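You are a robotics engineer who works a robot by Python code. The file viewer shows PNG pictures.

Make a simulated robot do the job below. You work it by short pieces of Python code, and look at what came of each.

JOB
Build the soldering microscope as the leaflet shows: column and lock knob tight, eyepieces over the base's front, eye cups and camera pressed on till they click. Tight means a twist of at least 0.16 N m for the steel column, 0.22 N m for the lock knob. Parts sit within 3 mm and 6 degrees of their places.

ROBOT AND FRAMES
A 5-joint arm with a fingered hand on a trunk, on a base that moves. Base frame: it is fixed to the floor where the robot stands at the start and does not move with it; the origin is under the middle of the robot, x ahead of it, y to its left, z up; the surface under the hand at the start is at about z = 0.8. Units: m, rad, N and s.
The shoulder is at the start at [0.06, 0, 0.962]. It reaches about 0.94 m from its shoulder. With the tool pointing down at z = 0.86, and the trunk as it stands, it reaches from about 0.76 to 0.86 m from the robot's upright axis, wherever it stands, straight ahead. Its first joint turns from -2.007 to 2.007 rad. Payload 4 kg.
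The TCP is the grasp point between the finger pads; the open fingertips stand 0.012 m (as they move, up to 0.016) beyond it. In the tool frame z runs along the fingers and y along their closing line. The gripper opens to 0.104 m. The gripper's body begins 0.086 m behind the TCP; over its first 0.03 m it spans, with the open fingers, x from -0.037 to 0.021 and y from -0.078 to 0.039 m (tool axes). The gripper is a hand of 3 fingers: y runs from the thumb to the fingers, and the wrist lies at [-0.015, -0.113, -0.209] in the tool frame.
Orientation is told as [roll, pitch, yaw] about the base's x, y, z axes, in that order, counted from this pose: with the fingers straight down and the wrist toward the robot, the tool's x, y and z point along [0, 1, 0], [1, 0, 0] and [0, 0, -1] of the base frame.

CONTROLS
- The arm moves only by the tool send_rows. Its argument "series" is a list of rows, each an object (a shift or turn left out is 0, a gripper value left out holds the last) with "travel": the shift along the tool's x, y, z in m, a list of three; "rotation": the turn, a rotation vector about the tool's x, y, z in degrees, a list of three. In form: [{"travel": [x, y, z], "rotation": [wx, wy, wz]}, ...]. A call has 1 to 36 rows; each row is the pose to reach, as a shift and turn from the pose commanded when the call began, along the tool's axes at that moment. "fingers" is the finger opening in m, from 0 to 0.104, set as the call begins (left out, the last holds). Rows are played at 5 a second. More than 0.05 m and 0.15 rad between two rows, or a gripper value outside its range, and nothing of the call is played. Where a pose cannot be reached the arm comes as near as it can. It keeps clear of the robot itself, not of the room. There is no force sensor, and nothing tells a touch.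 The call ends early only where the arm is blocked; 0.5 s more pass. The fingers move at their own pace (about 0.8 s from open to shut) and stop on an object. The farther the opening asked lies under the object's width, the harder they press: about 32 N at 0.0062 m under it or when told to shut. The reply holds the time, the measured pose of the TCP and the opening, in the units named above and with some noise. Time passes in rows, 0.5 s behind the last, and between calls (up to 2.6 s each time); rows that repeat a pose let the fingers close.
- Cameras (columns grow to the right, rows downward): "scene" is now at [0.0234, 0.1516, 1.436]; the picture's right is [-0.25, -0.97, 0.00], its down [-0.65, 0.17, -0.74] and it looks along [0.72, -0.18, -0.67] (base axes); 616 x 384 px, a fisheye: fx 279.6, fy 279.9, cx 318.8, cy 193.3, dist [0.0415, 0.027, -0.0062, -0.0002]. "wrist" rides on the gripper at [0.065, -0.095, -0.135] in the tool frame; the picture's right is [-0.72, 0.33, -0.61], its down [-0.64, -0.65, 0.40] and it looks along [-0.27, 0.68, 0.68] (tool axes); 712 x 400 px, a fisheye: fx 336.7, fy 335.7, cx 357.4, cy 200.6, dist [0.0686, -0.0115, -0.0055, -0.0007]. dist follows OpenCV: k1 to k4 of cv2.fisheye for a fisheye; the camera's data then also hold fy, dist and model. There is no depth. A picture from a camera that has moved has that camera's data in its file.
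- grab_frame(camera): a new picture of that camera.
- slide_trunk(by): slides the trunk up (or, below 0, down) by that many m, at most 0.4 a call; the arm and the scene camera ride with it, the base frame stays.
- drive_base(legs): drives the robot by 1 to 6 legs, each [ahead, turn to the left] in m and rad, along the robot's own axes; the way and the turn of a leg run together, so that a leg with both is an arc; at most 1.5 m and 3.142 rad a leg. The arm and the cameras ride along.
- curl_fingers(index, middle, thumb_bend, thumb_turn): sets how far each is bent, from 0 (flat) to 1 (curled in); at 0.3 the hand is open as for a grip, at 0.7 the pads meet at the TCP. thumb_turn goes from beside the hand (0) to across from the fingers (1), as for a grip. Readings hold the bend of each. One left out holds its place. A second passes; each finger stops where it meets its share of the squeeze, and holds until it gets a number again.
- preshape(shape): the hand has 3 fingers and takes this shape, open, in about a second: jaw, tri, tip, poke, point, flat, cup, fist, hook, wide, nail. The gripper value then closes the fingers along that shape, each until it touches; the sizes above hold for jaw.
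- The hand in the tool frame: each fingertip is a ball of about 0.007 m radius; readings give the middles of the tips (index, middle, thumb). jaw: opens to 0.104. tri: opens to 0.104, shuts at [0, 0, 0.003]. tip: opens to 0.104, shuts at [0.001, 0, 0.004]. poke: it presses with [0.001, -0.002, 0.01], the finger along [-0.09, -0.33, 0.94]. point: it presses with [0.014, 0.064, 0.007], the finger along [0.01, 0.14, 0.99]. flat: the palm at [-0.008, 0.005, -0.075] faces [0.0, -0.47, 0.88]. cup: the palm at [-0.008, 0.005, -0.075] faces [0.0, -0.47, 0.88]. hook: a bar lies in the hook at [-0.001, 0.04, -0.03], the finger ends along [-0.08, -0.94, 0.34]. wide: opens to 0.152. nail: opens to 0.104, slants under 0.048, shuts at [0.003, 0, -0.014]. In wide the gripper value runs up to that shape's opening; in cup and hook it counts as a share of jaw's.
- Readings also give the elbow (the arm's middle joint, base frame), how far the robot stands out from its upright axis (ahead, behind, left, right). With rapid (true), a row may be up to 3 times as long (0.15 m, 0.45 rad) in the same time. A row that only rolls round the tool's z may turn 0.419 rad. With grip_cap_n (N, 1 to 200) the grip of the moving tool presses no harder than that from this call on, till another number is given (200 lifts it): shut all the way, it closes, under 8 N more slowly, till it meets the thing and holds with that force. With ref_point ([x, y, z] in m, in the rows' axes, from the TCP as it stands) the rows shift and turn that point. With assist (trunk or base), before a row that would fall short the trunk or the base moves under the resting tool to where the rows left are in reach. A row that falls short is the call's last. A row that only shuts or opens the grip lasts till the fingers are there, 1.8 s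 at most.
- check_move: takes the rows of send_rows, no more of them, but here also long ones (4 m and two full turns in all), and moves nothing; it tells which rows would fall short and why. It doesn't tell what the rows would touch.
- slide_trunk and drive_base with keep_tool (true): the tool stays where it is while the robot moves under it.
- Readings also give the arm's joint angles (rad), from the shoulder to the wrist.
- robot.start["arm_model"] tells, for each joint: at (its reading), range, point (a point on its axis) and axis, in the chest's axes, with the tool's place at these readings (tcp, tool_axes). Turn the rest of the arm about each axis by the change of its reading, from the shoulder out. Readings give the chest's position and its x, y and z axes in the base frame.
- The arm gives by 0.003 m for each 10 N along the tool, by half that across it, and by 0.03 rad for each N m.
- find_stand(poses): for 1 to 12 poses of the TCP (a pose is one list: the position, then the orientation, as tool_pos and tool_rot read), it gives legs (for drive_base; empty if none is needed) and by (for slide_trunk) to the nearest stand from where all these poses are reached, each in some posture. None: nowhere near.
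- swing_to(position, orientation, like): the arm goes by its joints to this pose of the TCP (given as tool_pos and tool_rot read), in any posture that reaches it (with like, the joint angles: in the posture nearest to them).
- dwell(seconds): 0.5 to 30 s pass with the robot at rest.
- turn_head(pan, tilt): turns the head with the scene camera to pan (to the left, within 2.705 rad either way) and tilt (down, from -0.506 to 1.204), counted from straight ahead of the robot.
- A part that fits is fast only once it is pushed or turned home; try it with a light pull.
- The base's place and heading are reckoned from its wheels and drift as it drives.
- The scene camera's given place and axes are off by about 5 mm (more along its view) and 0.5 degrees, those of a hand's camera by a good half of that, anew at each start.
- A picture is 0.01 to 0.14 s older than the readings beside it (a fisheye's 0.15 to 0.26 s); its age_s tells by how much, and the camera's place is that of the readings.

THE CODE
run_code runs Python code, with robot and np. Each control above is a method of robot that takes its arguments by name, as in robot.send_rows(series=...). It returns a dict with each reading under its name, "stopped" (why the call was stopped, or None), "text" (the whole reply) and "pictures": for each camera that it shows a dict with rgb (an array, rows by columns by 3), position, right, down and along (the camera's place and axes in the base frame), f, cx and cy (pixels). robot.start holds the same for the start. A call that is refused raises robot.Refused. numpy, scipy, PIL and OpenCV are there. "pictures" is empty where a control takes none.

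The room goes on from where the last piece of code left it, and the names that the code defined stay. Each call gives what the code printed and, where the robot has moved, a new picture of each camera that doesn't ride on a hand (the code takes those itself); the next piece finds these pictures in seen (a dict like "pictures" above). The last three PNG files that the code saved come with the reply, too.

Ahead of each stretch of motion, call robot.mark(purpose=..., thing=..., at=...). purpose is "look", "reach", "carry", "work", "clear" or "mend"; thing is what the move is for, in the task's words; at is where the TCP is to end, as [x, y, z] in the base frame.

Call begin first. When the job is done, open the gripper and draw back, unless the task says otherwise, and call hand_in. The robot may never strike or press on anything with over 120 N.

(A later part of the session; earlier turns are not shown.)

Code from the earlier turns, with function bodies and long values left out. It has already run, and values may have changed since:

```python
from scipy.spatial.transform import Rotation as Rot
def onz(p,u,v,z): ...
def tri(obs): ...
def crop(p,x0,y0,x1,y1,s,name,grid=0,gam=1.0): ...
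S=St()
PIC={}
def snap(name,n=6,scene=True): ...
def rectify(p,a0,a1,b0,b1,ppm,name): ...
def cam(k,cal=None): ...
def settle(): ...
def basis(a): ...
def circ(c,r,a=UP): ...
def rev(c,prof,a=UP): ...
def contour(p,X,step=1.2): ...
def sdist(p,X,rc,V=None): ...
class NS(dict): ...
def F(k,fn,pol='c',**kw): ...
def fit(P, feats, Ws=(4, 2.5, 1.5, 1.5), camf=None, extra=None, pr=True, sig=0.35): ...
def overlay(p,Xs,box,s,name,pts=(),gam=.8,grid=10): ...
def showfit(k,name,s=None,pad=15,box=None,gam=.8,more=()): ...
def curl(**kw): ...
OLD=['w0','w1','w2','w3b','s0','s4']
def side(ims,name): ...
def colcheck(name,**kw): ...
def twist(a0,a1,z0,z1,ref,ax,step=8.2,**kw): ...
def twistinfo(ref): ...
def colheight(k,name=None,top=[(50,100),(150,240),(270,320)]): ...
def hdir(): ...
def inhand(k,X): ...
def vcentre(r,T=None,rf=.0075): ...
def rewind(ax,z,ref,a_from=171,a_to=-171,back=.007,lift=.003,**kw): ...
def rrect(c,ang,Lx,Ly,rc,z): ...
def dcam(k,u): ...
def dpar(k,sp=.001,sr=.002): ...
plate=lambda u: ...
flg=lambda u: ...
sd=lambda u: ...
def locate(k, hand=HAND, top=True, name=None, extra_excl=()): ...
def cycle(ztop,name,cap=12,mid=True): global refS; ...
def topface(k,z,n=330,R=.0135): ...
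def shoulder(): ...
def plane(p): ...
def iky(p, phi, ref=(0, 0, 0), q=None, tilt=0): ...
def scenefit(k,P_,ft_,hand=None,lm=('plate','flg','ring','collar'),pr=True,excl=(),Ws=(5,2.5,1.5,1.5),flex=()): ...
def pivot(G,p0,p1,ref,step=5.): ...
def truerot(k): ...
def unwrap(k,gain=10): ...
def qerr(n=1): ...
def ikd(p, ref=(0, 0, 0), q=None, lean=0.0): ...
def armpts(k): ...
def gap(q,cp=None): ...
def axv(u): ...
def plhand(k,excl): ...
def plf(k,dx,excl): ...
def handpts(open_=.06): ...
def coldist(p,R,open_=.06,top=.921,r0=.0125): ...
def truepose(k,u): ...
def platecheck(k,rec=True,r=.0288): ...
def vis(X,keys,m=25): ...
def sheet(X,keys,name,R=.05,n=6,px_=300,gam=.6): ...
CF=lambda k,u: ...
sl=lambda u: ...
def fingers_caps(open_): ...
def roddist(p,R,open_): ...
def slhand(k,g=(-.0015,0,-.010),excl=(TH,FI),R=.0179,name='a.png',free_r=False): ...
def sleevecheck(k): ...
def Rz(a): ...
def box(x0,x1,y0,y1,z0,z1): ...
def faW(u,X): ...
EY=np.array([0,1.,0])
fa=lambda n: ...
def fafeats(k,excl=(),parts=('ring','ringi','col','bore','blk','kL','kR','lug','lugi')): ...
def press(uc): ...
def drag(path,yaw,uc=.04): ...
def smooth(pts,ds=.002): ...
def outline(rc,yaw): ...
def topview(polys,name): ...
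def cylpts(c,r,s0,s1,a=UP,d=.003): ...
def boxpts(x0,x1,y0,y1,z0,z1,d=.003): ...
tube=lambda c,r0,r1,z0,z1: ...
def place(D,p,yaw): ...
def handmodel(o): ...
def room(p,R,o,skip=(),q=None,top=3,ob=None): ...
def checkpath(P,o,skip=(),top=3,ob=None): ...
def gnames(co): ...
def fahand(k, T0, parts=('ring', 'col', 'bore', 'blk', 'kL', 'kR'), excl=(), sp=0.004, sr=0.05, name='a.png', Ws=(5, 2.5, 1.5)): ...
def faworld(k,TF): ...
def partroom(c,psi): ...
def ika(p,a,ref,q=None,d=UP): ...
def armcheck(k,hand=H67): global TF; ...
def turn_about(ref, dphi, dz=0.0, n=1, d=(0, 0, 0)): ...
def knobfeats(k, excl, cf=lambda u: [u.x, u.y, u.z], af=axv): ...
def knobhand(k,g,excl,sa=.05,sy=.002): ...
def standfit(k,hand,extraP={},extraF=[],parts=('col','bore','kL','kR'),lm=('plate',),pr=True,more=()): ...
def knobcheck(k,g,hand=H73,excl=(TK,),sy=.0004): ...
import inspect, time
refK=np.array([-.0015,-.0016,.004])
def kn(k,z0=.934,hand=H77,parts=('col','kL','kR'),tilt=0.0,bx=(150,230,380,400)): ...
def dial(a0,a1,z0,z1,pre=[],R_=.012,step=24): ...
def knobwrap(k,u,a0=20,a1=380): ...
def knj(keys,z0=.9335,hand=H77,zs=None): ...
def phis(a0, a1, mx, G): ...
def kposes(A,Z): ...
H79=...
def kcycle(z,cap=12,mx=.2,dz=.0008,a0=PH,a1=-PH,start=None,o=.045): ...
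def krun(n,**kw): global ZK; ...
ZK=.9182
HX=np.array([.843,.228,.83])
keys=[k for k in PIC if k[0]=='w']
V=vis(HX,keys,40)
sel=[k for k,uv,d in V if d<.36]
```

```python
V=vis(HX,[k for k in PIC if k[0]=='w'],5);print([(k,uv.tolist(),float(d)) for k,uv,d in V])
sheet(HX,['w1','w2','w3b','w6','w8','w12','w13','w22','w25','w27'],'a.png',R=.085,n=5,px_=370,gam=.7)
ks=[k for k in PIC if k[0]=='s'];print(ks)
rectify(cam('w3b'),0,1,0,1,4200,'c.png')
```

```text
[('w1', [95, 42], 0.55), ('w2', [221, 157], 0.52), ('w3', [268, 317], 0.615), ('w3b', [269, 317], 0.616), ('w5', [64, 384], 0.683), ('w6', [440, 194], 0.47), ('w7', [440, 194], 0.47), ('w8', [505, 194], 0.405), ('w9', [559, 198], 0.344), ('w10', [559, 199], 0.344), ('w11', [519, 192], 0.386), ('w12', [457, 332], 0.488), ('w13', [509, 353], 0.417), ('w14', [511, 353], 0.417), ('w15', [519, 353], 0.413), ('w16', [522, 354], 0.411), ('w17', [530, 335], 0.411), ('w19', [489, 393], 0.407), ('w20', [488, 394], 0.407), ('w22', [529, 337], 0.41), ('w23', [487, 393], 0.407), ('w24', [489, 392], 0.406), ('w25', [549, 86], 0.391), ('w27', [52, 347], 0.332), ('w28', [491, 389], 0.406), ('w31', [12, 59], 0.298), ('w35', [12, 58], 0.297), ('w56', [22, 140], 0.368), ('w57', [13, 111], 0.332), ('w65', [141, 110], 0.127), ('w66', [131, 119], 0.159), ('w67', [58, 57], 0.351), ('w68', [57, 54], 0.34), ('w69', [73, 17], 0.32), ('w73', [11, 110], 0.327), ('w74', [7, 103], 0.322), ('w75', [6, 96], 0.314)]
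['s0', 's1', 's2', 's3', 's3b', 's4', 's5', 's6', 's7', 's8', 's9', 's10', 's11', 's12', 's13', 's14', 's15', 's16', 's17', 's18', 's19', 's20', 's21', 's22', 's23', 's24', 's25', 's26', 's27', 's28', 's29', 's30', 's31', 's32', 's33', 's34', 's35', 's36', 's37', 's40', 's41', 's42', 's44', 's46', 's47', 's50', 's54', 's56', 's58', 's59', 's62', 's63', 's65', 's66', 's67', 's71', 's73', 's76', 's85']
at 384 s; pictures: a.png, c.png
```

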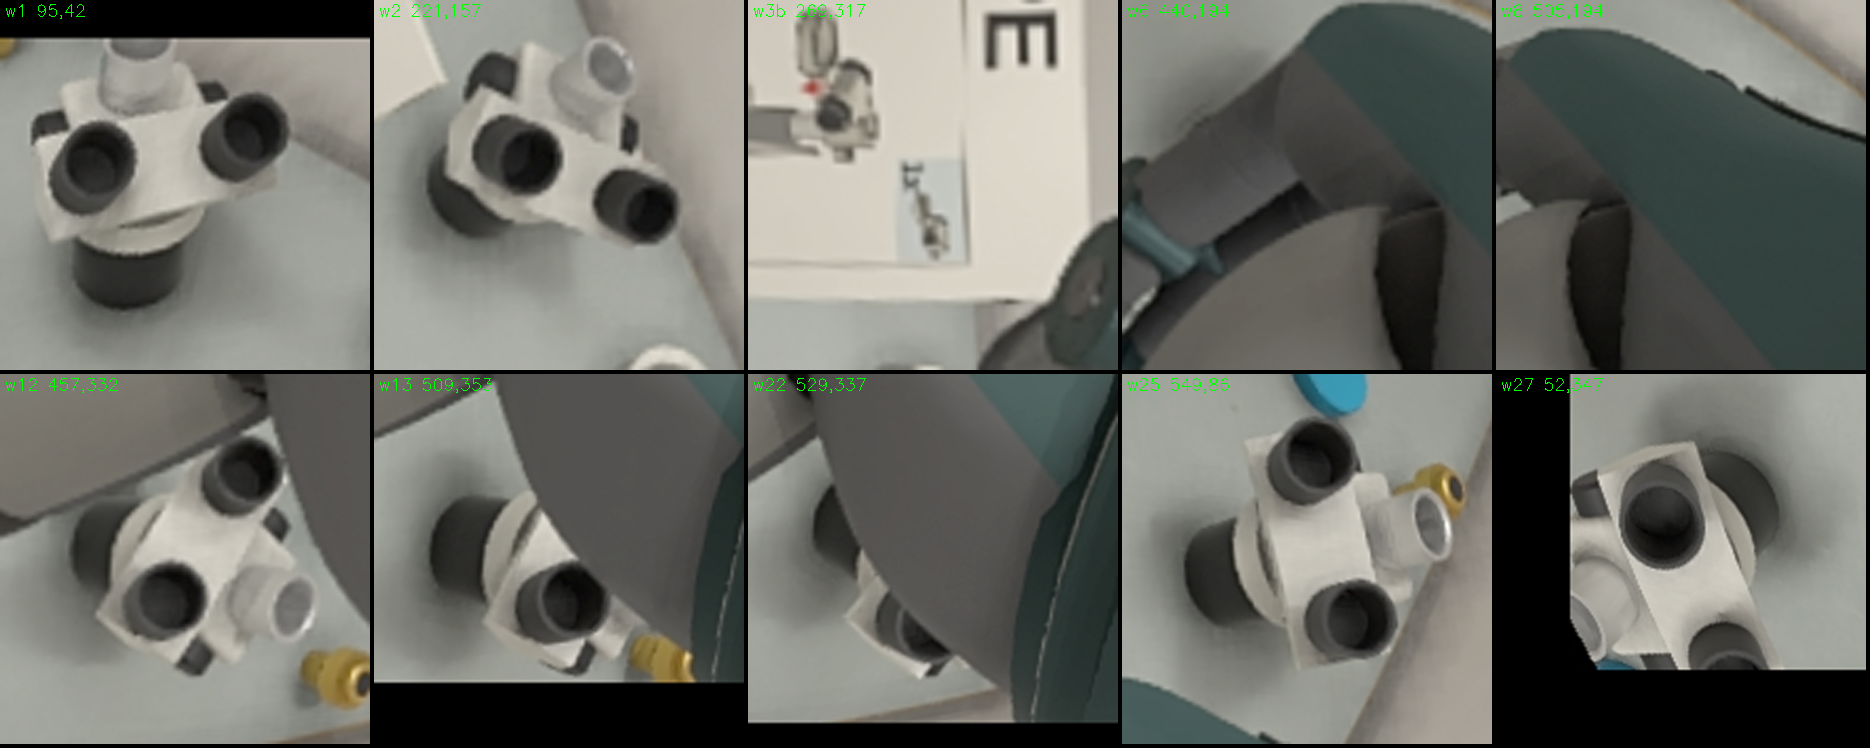

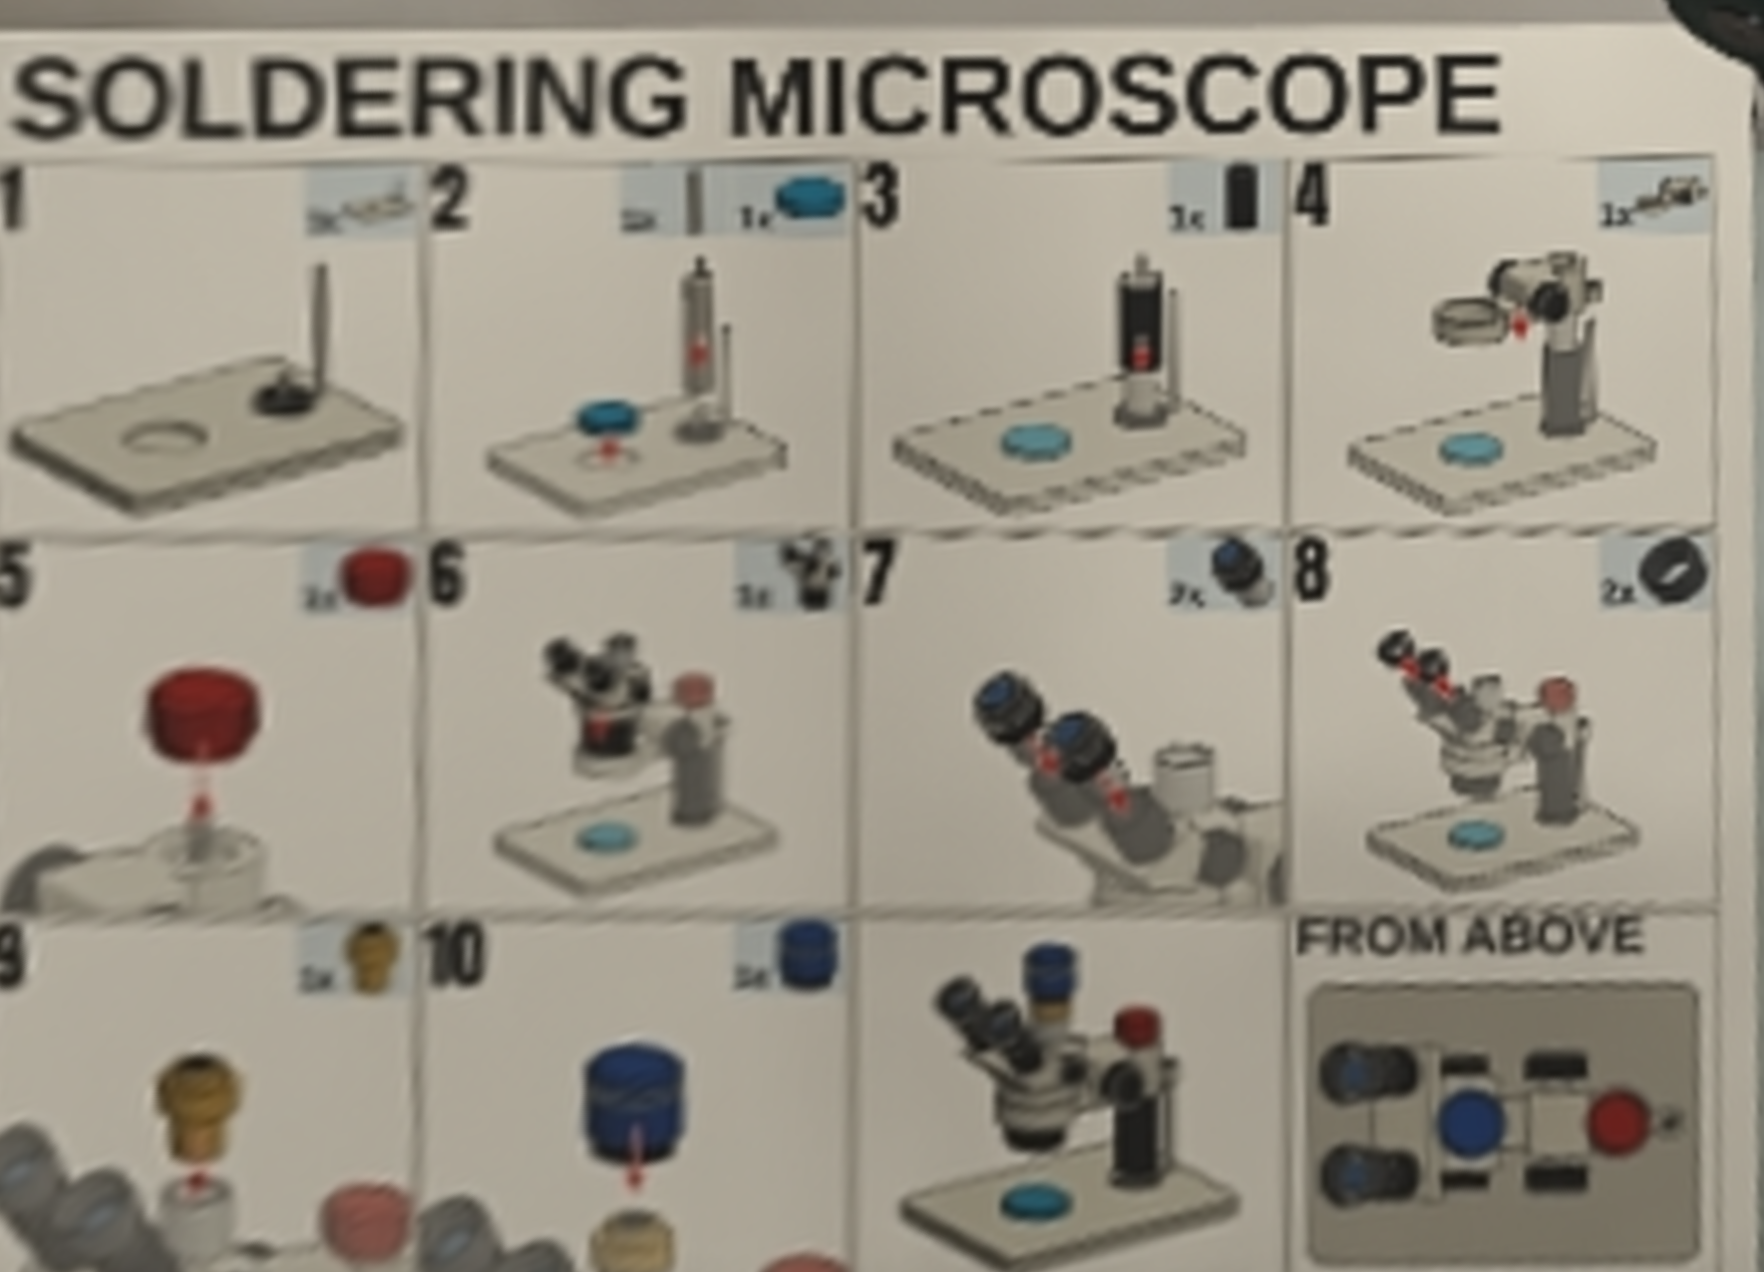

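```python
print(OLD,{k:PIC[k].get('xyh') for k in ['w1','w2','w12','w25','w27','w65','w66','w67','w68','w56']})
side([crop(cam('w66'),0,0,330,230,3,None,20,.8),crop(cam('w67'),0,0,150,130,6,None,10,.8)],'a.png')
side([crop(cam('w1'),50,0,150,90,9,None,10,.8),crop(cam('w2'),170,105,270,205,9,None,10,.8)],'b.png')
side([crop(cam('w12'),405,275,515,385,8,None,10,.8),crop(cam('w25'),490,20,615,150,7,None,10,.8)],'c.png')
```

```text
['w0', 'w1', 'w2', 'w3b', 's0', 's4'] {'w1': array([ 0.0016, -0.0012, -0.001 ]), 'w2': array([ 0.0016, -0.0012, -0.001 ]), 'w12': array([0.2531, 0.1411, 0.014 ]), 'w25': array([0.2531, 0.1411, 0.014 ]), 'w27': array([0.2531, 0.1411, 0.013 ]), 'w65': array([0.2531, 0.1411, 0.014 ]), 'w66': array([0.2531, 0.1411, 0.014 ]), 'w67': array([0.2531, 0.1411, 0.014 ]), 'w68': array([0.2531, 0.1411, 0.014 ]), 'w56': array([0.2531, 0.1411, 0.014 ])}
at 384 s; pictures: a.png, b.png, c.png
```

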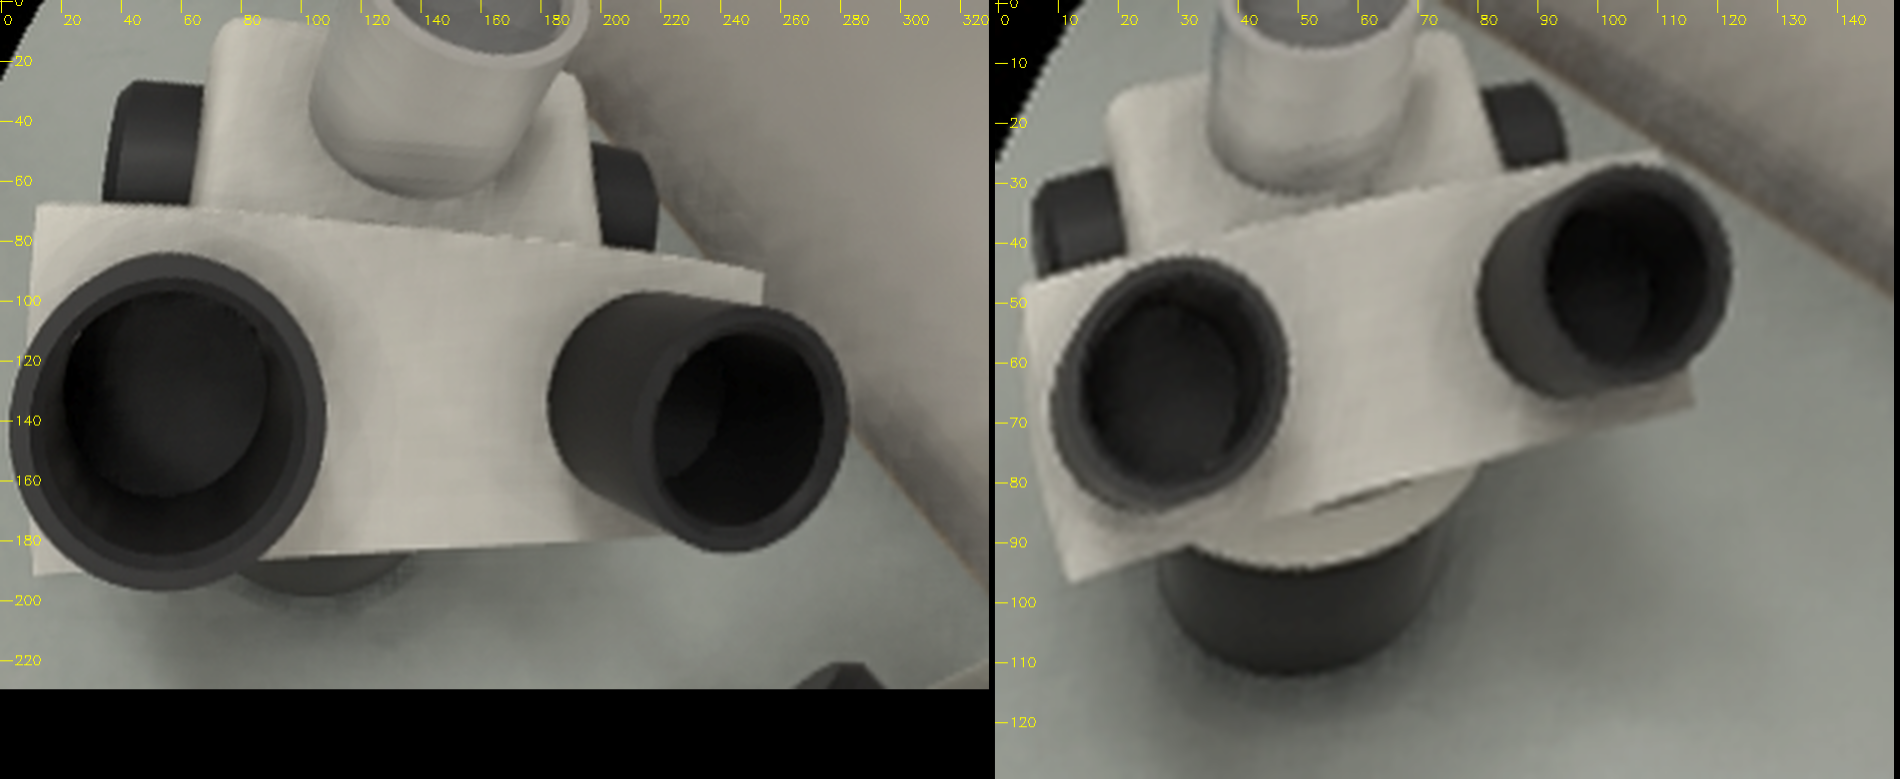

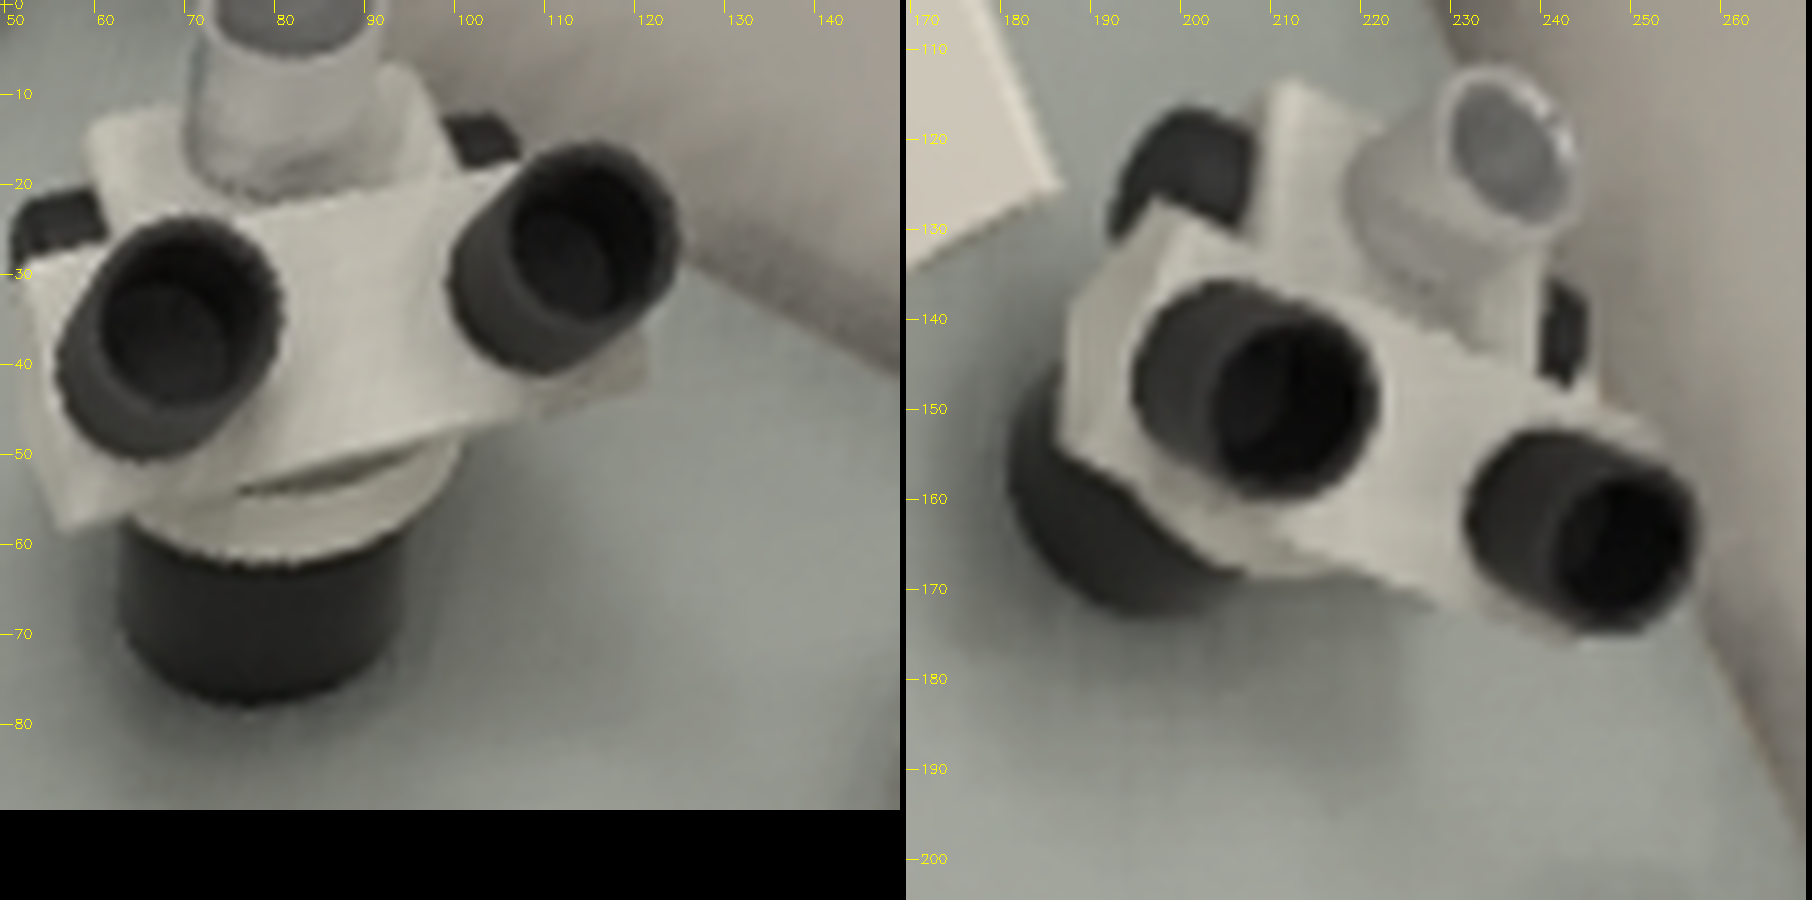

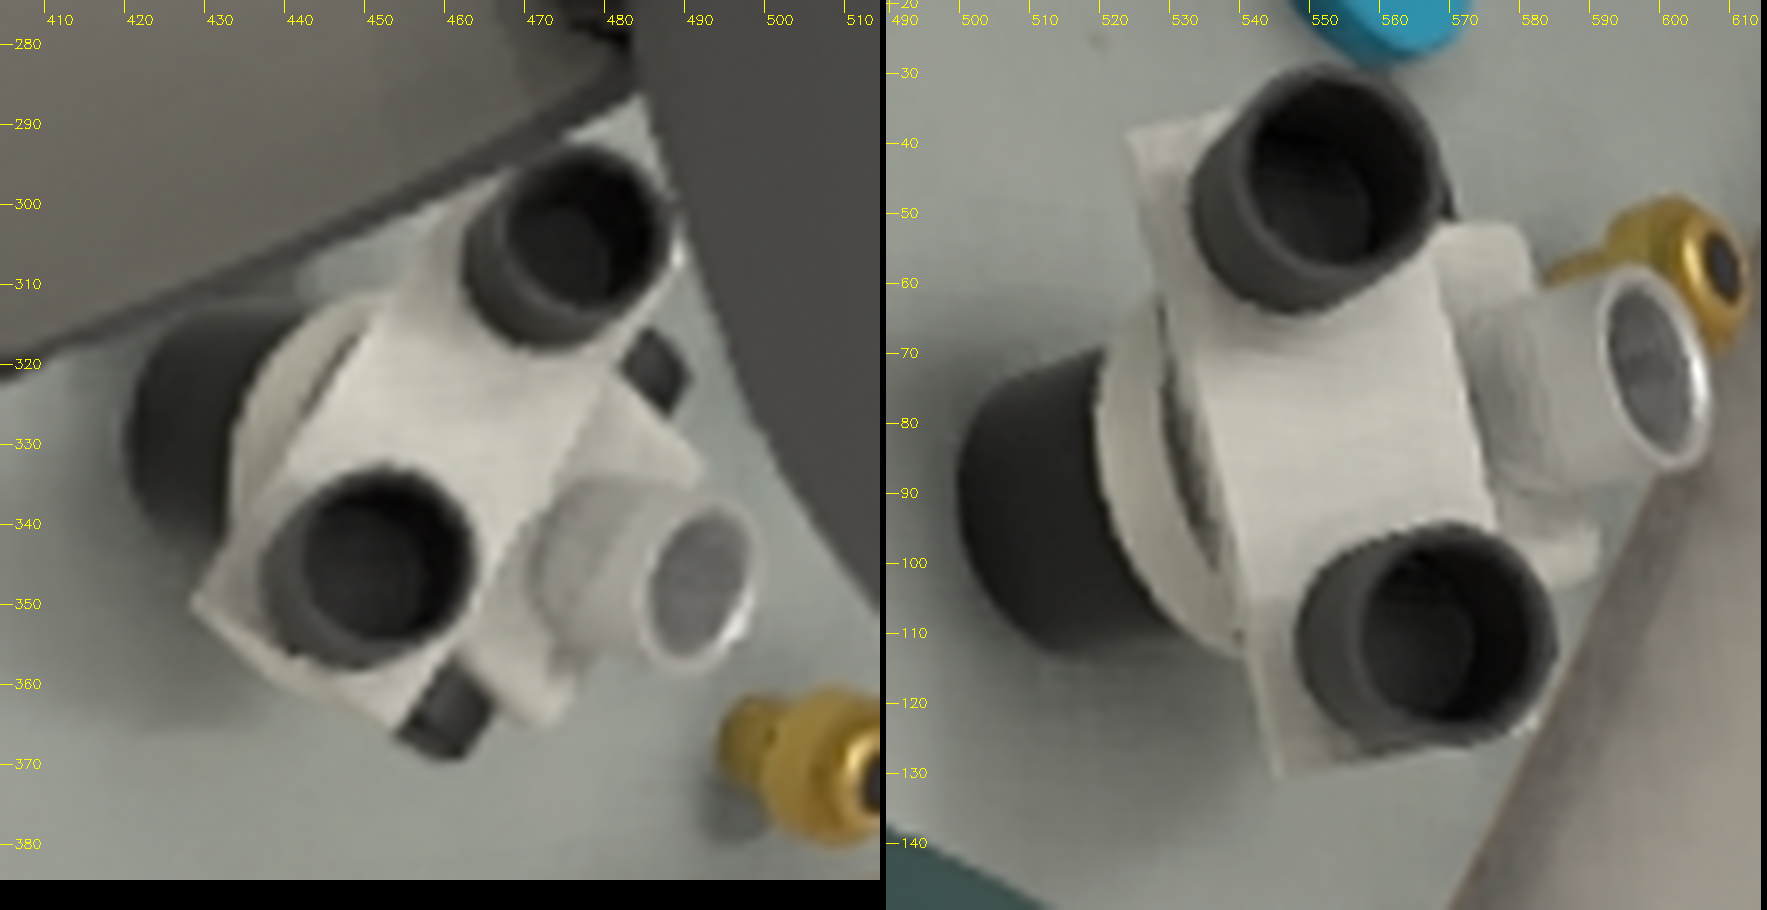

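```python
cm=lambda k:dcam(k,NS({}))
pts=dict(A=[('w66',12,68),('w67',4,47.5),('w2',197.5,126.5),('w12',455,366)],B=[('w66',11,191),('w67',12.5,96.5),('w1',56.5,58.5),('w12',428.5,349.5),('w25',545.5,130.5)],
 C=[('w66',254,90.5),('w67',110.5,25),('w12',490,306)],D=[('w67',116.5,67),('w1',121.5,42.5),('w25',524,38.5)],
 mL=[('w66',55,140),('w67',28.5,63),('w1',70,34.5),('w2',212,149),('w12',452,344.5),('w25',571,110)],mR=[('w66',246,142),('w67',105,45),('w1',115,25.5),('w2',249,165),('w12',477.5,303.5),('w25',554,44.5)],
 ph=[('w2',236.5,120.5),('w12',492,347.5),('w25',599,72)],
 bL=[('w66',72,6),('w67',18.5,15),('w1',59.5,12.5),('w2',212,113.5),('w12',473,365),('w25',591,101)],bR=[('w66',193,25),('w67',76,5),('w1',95,6.5),('w12',492.5,333),('w25',580,52)])
TP={}
for n_,o_ in pts.items(): TP[n_],e_=tri([(cm(k),x,y) for k,x,y in o_]);print(n_,TP[n_].round(4),np.abs(e_).max(1))
d=TP['mR']-TP['mL'];print(np.linalg.norm(d),np.degrees(np.arctan2(d[1],d[0])),TP['A']-TP['B'],np.linalg.norm(TP['A']-TP['B']),np.linalg.norm(TP['C']-TP['A']))
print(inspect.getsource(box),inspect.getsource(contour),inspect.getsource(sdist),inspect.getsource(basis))
```

```text
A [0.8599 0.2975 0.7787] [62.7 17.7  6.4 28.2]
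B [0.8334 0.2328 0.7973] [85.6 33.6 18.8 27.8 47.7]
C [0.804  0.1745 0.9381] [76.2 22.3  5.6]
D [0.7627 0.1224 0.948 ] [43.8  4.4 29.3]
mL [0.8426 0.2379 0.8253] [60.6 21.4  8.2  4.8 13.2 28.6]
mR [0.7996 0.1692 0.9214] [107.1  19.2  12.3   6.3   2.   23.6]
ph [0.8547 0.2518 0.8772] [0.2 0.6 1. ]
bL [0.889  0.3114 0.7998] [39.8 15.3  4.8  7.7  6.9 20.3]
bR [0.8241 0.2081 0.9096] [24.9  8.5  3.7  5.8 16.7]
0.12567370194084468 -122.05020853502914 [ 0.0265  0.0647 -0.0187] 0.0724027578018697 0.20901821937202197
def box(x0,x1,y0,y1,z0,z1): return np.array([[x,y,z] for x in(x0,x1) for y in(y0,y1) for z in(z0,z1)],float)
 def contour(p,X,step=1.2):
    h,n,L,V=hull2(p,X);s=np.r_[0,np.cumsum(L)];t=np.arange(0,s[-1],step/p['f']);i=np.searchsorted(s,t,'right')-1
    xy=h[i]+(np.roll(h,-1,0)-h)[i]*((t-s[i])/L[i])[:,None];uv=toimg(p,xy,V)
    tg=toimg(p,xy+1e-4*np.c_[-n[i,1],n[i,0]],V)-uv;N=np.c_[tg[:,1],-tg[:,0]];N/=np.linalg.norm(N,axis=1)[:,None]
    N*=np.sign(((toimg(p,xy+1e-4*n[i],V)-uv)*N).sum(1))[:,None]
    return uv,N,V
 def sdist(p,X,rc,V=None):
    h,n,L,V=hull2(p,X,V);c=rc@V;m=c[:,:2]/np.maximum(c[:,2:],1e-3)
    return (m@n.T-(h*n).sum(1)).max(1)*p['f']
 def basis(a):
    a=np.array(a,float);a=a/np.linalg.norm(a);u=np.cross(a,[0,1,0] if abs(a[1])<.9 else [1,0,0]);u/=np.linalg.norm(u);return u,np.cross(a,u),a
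at 384 s; pictures: none, as the robot has not moved
```

```python
pts=dict(A=[('w66',12,68),('w67',4,47.5),('w2',197.5,126.5),('w12',490,306)],B=[('w66',11,191),('w67',12.5,96.5),('w1',56.5,58.5),('w25',524,38.5)],
 C=[('w66',254,90.5),('w67',110.5,25),('w12',455,366)],D=[('w67',116.5,67),('w1',121.5,42.5),('w12',428.5,349.5),('w25',545.5,130.5)],
 mL=[('w66',55,140),('w67',28.5,63),('w1',70,34.5),('w2',212,149),('w12',477.5,303.5),('w25',554,44.5)],mR=[('w66',246,142),('w67',105,45),('w1',115,25.5),('w2',249,165),('w12',452,344.5),('w25',571,110)],
 ph=[('w2',236.5,120.5),('w12',492,347.5),('w25',599,72)],
 bL=[('w66',72,6),('w67',18.5,15),('w1',59.5,12.5),('w2',212,113.5),('w12',492.5,333),('w25',580,52)],bR=[('w66',193,25),('w67',76,5),('w1',95,6.5),('w12',473,365),('w25',591,101)])
for n_,o_ in pts.items(): TP[n_],e_=tri([(cm(k),x,y) for k,x,y in o_]);print(n_,TP[n_].round(4),np.abs(e_).max(1))
d=TP['mR']-TP['mL'];yw=np.arctan2(d[1],d[0])-np.pi/2;print(np.linalg.norm(d),np.degrees(yw)%360)
print([onz(cm(k),x,y,.76).round(4) for k,x,y in[('w67',50,112),('w1',77,78),('w25',499.5,92),('w12',420,329)]])
M_=Rz(yw);O_=(TP['mL']+TP['mR'])/2;O_[2]=.76
for n_ in TP: print(n_,((TP[n_]-O_)@M_*1e3).round(1))
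```

```text
A [0.8022 0.2567 0.8568] [1.  1.3 0.8 0.5]
B [0.7839 0.2256 0.8393] [2.  0.3 1.4 1.2]
C [0.8822 0.2046 0.8609] [0.5 1.1 0.5]
D [0.8654 0.1774 0.8382] [0.5 0.5 0.6 1.9]
mL [0.7985 0.2181 0.8726] [2.7 1.7 1.2 0.2 0.6 1.3]
mR [0.8518 0.1861 0.8725] [2.4 0.8 1.2 0.4 1.2 1.8]
ph [0.8547 0.2518 0.8772] [0.2 0.6 1. ]
bL [0.8383 0.2766 0.852 ] [3.6 1.3 1.  0.6 1.1 0.8]
bR [0.885  0.2488 0.8511] [2.1 0.6 0.7 0.7 0.9]
0.06214215090544241 238.9777701448233
[array([0.83  , 0.2241, 0.76  ]), array([0.8301, 0.2245, 0.76  ]), array([0.831 , 0.2246, 0.76  ]), array([0.8519, 0.2152, 0.76  ])]
A [-34.9 -47.8  96.8]
B [  1.1 -47.5  79.3]
C [-31.5  47.6 100.9]
D [ 0.5 47.3 78.2]
mL [ -0.  -31.1 112.6]
mR [ -0.   31.1 112.5]
ph [-57.8  -0.3 117.2]
bL [-70.6 -27.2  92. ]
bR [-70.9  27.3  91.1]
at 384 s; pictures: none, as the robot has not moved
```

```python
MH=dict(hRb=.0255,hF0=.046,hF1=.054,hRf=.032,hB0=-.027,hB1=.027,hBw=.0275,hBz=.092,hPu=-.014,hPr=.0150,hPi=.012,hPz=.117,hKu=-.008,hKz=.074,hKr=.012,hKw=.040,hTu=.044,hTw=.031,hTz=.1126,hTa=np.radians(30),hTr=.0152,hTi=.0125,hTl=.029,hTd=.022,hSw=.0475,hS0=-.018,hS1=.021,hSt=.016)
def hW(u,X): return np.array([u.hx,u.hy,u.hz])+np.asarray(X)@(Rot.from_rotvec([u.get('hta',0),u.get('htb',0),0]).as_matrix()@Rz(u.hyaw)).T
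tax=lambda u:np.array([np.sin(u.hTa),0,np.cos(u.hTa)]);tup=lambda u:np.array([-np.cos(u.hTa),0,np.sin(u.hTa)]);tm=lambda u,s:np.array([u.hTu,s*u.hTw,u.hTz])
def slab(u,t=None):
    c=np.array([u.hTu,0,u.hTz])-u.hTl*tax(u);return np.array([c+a*tup(u)+[0,w,0]-d*tax(u) for a in(u.hS0,u.hS1) for w in(-u.hSw,u.hSw) for d in(0,u.hSt if t is None else t)])
HP=dict(barrel=lambda u:rev([0,0,0],[(0,u.hRb),(u.hF0,u.hRb)]),flange=lambda u:rev([0,0,0],[(u.hF0,u.hRf),(u.hF1,u.hRf)]),body=lambda u:np.vstack([rrect(np.array([(u.hB0+u.hB1)/2,0]),0,u.hB1-u.hB0-e,2*u.hBw-e,.003,z) for z,e in((u.hF1,0),(u.hBz-.002,0),(u.hBz,.003))]),
 photo=lambda u:rev([u.hPu,0,0],[(u.hBz,u.hPr),(u.hPz,u.hPr)]),photoi=lambda u:circ([u.hPu,0,u.hPz],u.hPi),slab=slab,
 knobL=lambda u:rev([u.hKu,0,u.hKz],[(-u.hBw,u.hKr),(-u.hKw+.0012,u.hKr),(-u.hKw,u.hKr-.0012)],EY),knobR=lambda u:rev([u.hKu,0,u.hKz],[(u.hBw,u.hKr),(u.hKw-.0012,u.hKr),(u.hKw,u.hKr-.0012)],EY))
for n_,s_ in(('L',-1),('R',1)):
    HP['tube'+n_]=lambda u,s=s_:rev(tm(u,s),[(0,u.hTr),(-u.hTl,u.hTr)],tax(u));HP['mouth'+n_]=lambda u,s=s_:circ(tm(u,s),u.hTi,tax(u));HP['floor'+n_]=lambda u,s=s_:circ(tm(u,s)-u.hTd*tax(u),u.hTi-.0006,tax(u))
hp=lambda n:(lambda u:hW(u,HP[n](u)))
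uH=NS(MH);uH.update(hx=.8479,hy=.2398,hz=.76,hyaw=yw)
def showhead(k,u,box_,s,names=None,c=None): return overlay(c or dcam(k,u),[hp(n)(u) for n in(names or HP)],box_,s,None)
BX=dict(w66=(0,0,300,220),w67=(0,0,135,125),w1=(45,0,135,85),w2=(172,105,265,185),w12=(412,285,505,375),w25=(492,22,612,138),w27=(0,280,130,400),w65=(0,0,340,240))
side([showhead(k,uH,BX[k],750/(BX[k][3]-BX[k][1])) for k in('w66','w67')],'a.png');side([showhead(k,uH,BX[k],620/(BX[k][3]-BX[k][1])) for k in('w2','w12','w25')],'b.png')
```

```text
at 384 s; pictures: a.png, b.png
```

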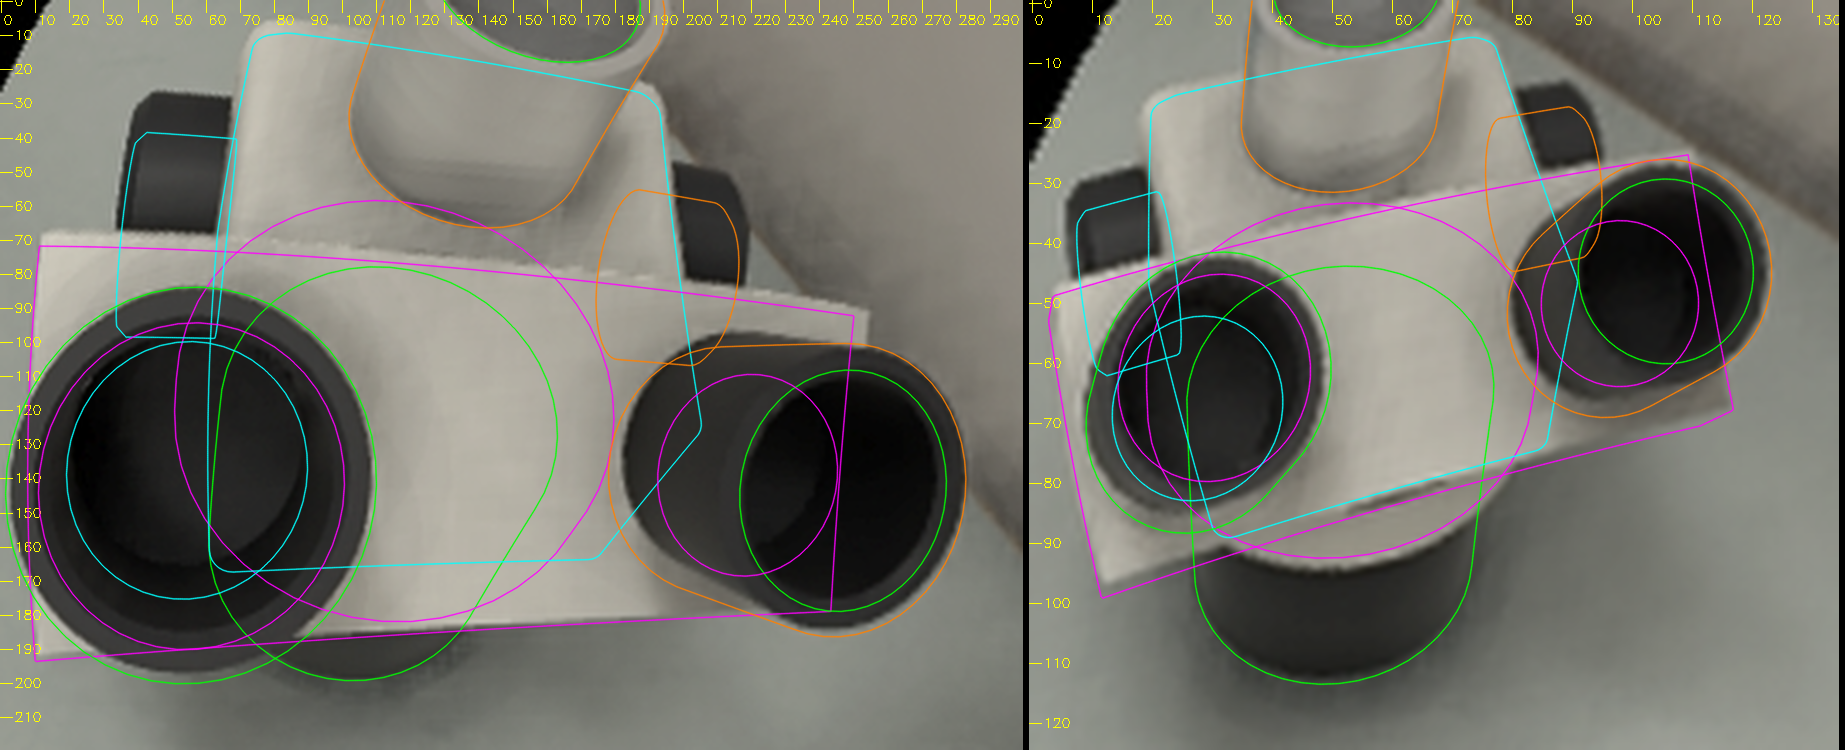

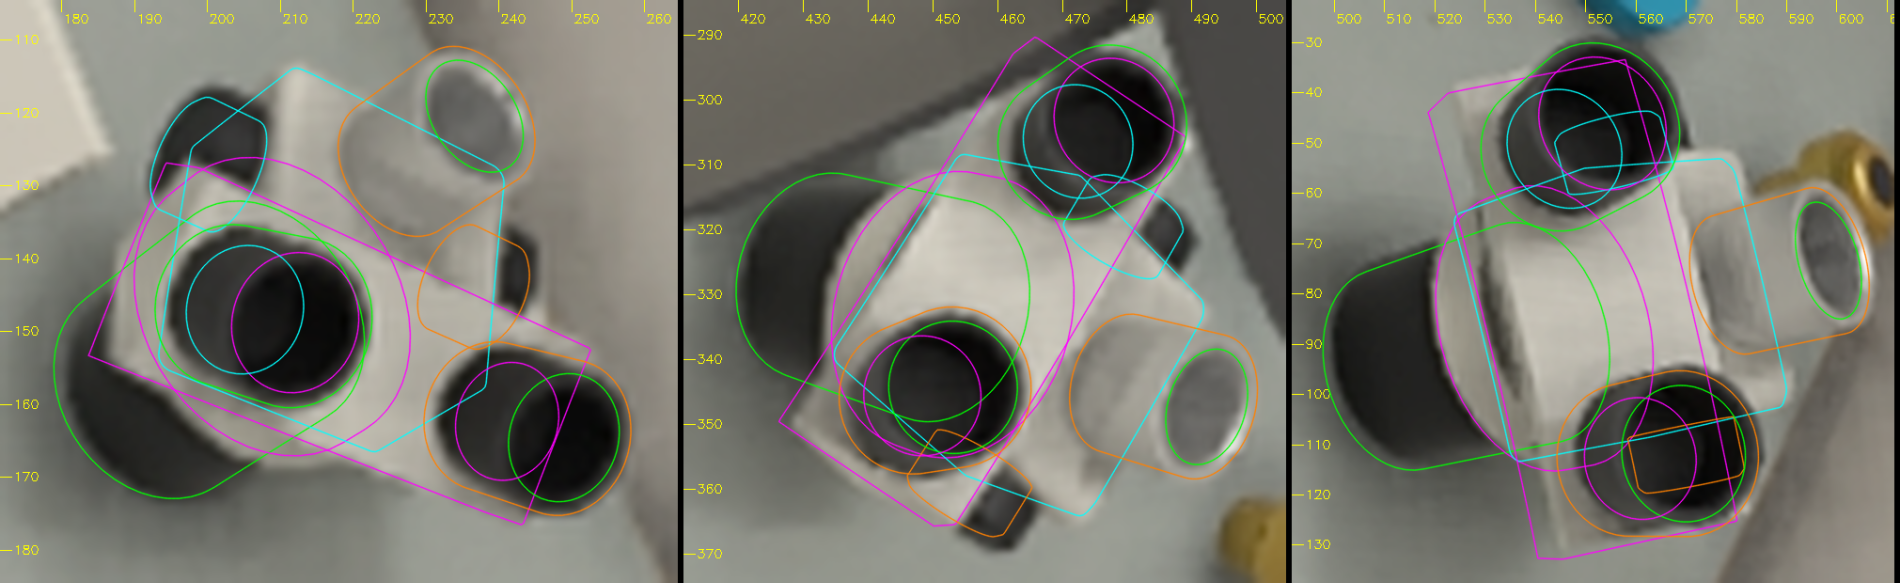

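```python
def headfeats(k,excl=(),parts=None,W=lambda n:hp(n),thr=1):
    T=[W('tubeL'),W('tubeR')];Sl=[W('slab')];B=[W('body')];Fl=[W('flange')];Ph=[W('photo')]
    D=dict(tubeL=F(k,T[0],'d',thr=8*thr,excl=excl),tubeR=F(k,T[1],'d',thr=8*thr,excl=excl),mouthL=F(k,W('mouthL'),'d',thr=3*thr,excl=excl,W=3),mouthR=F(k,W('mouthR'),'d',thr=3*thr,excl=excl,W=3),
      barrel=F(k,W('barrel'),'d',thr=6*thr,excl=excl,occ=T+Sl+B+Fl),flange=F(k,Fl[0],'b',thr=8*thr,excl=excl,occ=T+Sl+[lambda u:hW(u,rev([0,0,0],[(u.hF1+.002,.02),(u.hBz,.03)]))]),slab=F(k,Sl[0],'b',thr=5*thr,excl=excl,occ=T+Fl+Ph),
      body=F(k,B[0],'b',thr=5*thr,excl=excl,occ=T+Sl+Ph+[W('flange')]),photo=F(k,Ph[0],'c',thr=3*thr,excl=excl,occ=T+Sl,W=2.5),photoi=F(k,W('photoi'),'d',thr=5*thr,excl=excl,W=2.5),
      knobL=F(k,W('knobL'),'d',thr=8*thr,excl=excl,occ=T+Sl+B),knobR=F(k,W('knobR'),'d',thr=8*thr,excl=excl,occ=T+Sl+B))
    return [D[n] for n in(parts or D)]
MH.update(hTa=np.radians(35),hTl=.025,hTr=.0147,hTi=.0118,hS0=-.018,hS1=.021,hKu=-.012,hKz=.076,hB0=-.029,hBw=.028,hRb=.025,hRf=.033,hSt=.013)
KS=['w1','w2','w12','w25','w27','w66','w67','w68','w56']
P_={n_:(v_,.003) for n_,v_ in MH.items()};P_.update(hTa=(MH['hTa'],.1),hTd=(.022,0),hF1=(.054,0),hB1=(.02,0),hx=(.8479,.004),hy=(.2398,.004),hz=(.76,0),hyaw=(yw,.05))
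for k in KS: P_.update(dpar(k,.001,.002))
EX=dict(w12=[[(400,325),(484,283),(500,330),(520,360),(520,270),(400,270)]],w27=[],w56=[])
ft=sum([headfeats(k,EX.get(k,())) for k in KS],[])
t0=time.time();uH=fit(P_,ft,Ws=(4,2.5,1.5),camf=dcam);print(time.time()-t0)
side([showfit(k,None,750/(BX[k][3]-BX[k][1]),box=BX[k]) for k in('w66','w67')],'a.png');side([showfit(k,None,620/(BX[k][3]-BX[k][1]),box=BX[k]) for k in('w2','w12','w25')],'b.png')
```

```text
hRb=0.0262(0.1)  hF0=0.0414(0.4)  hRf=0.0323(0.2)  hB0=-0.0301(0.2)  hBw=0.0282(0.1)  hBz=0.0886(0.3)  hPu=-0.0147(0.2)  hPr=0.0151(0.0)  hPi=0.0118(0.1)  hPz=0.1138(0.2)  hKu=-0.0123(0.3)  hKz=0.0711(0.4)  hKr=0.0137(0.3)  hKw=0.0411(0.1)  hTu=0.0430(0.2)  hTw=0.0313(0.0)  hTz=0.1086(0.2)  hTa=0.6100(1.6)  hTr=0.0150(0.0)  hTi=0.0118(0.0)  hTl=0.0253(0.1)  hSw=0.0474(0.1)  hS0=-0.0197(0.1)  hS1=0.0197(0.0)  hSt=0.0167(0.7)  hx=0.8486(0.4)  hy=0.2404(0.5)  hyaw=-2.1151(0.9)  w1x=-0.0014(0.7)  w1y=-0.0001(0.7)  w1z=0.0010(0.7)  w1a=0.0008(1.4)  w1b=0.0020(1.3)  w1c=0.0014(1.5)  w2x=-0.0015(0.7)  w2y=0.0003(0.7)  w2z=0.0014(0.7)  w2a=0.0021(1.4)  w2b=0.0021(1.3)  w2c=0.0011(1.5)  w12x=-0.0002(0.7)  w12y=-0.0002(0.7)  w12z=0.0003(0.6)  w12a=-0.0014(1.3)  w12b=0.0003(1.5)  w12c=-0.0010(1.5)  w25x=0.0009(0.6)  w25y=-0.0010(0.6)  w25z=-0.0021(0.5)  w25a=-0.0020(1.3)  w25b=0.0004(1.2)  w25c=-0.0010(1.4)  w27x=0.0015(0.5)  w27y=-0.0007(0.5)  w27z=0.0003(0.4)  w27a=-0.0014(1.2)  w27b=-0.0012(1.2)  w27c=0.0003(1.3)  w66x=0.0004(0.4)  w66y=0.0010(0.4)  w66z=-0.0026(0.2)  w66a=-0.0009(1.0)  w66b=0.0004(0.7)  w66c=-0.0019(0.9)  w67x=0.0003(0.5)  w67y=0.0001(0.5)  w67z=-0.0011(0.4)  w67a=-0.0004(1.2)  w67b=0.0004(1.1)  w67c=0.0006(1.2)  w68x=-0.0003(0.5)  w68y=0.0001(0.5)  w68z=-0.0018(0.4)  w68a=0.0003(1.2)  w68b=0.0005(1.1)  w68c=0.0010(1.2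)  w56x=0.0003(0.6)  w56y=0.0004(0.5)  w56z=-0.0003(0.5)  w56a=0.0015(1.3)  w56b=0.0000(1.3)  w56c=-0.0003(1.4)
  fit: w1:59/0.13 w1:59/0.16 w1:17/0.34 w1:15/0.13 w1:44/0.15 w1:28/0.06 w1:37/0.32 w1:19/0.10 w1:28/0.19 w1:14/0.06 w1:9/0.07 w1:7/0.23 w2:67/0.16 w2:64/0.21 w2:17/0.15 w2:14/0.15 w2:41/0.33 w2:19/0.12 w2:49/0.20 w2:21/0.19 w2:54/0.17 w2:36/0.25 w2:20/0.36 w2:10/0.26 w12:60/0.29 w12:65/0.19 w12:23/0.37 w12:18/0.32 w12:31/0.22 w12:29/0.08 w12:55/0.23 w12:21/0.18 w12:45/0.23 w12:37/0.22 w12:10/0.07 w12:11/0.19 w25:77/0.16 w25:83/0.15 w25:43/0.55 w25:48/0.39 w25:55/0.11 w25:40/0.09 w25:31/0.37 w25:24/0.22 w25:64/0.21 w25:42/0.30 w25:1/0.06 w25:0/0.00 w27:45/0.13 w27:98/0.14 w27:16/0.32 w27:48/0.99 w27:53/0.11 w27:41/0.06 w27:79/0.24 w27:18/0.08 w27:49/0.18 w27:23/0.15 w27:3/0.19 w27:10/0.09 w66:246/0.22 w66:228/0.32 w66:165/0.17 w66:157/0.24 w66:44/0.11 w66:0/0.00 w66:248/0.31 w66:115/0.18 w66:127/0.14 w66:46/0.14 w66:48/0.22 w66:39/0.20 w67:92/0.10 w67:94/0.15 w67:48/0.92 w67:66/0.16 w67:48/0.11 w67:38/0.06 w67:108/0.24 w67:40/0.10 w67:55/0.14 w67:21/0.11 w67:18/0.17 w67:15/0.09 w68:97/0.11 w68:98/0.17 w68:32/0.93 w68:66/0.14 w68:51/0.09 w68:41/0.07 w68:91/0.22 w68:35/0.09 w68:49/0.08 w68:0/0.00 w68:18/0.13 w68:15/0.18 w56:33/0.17 w56:88/0.10 w56:24/0.90 w56:61/0.44 w56:41/0.14 w56:29/0.05 w56:54/0.12 w56:23/0.15 w56:45/0.26 w56:27/0.17 w56:0/0.00 w56:17/0.10
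522.198668718338
at 384 s; pictures: a.png, b.png
```

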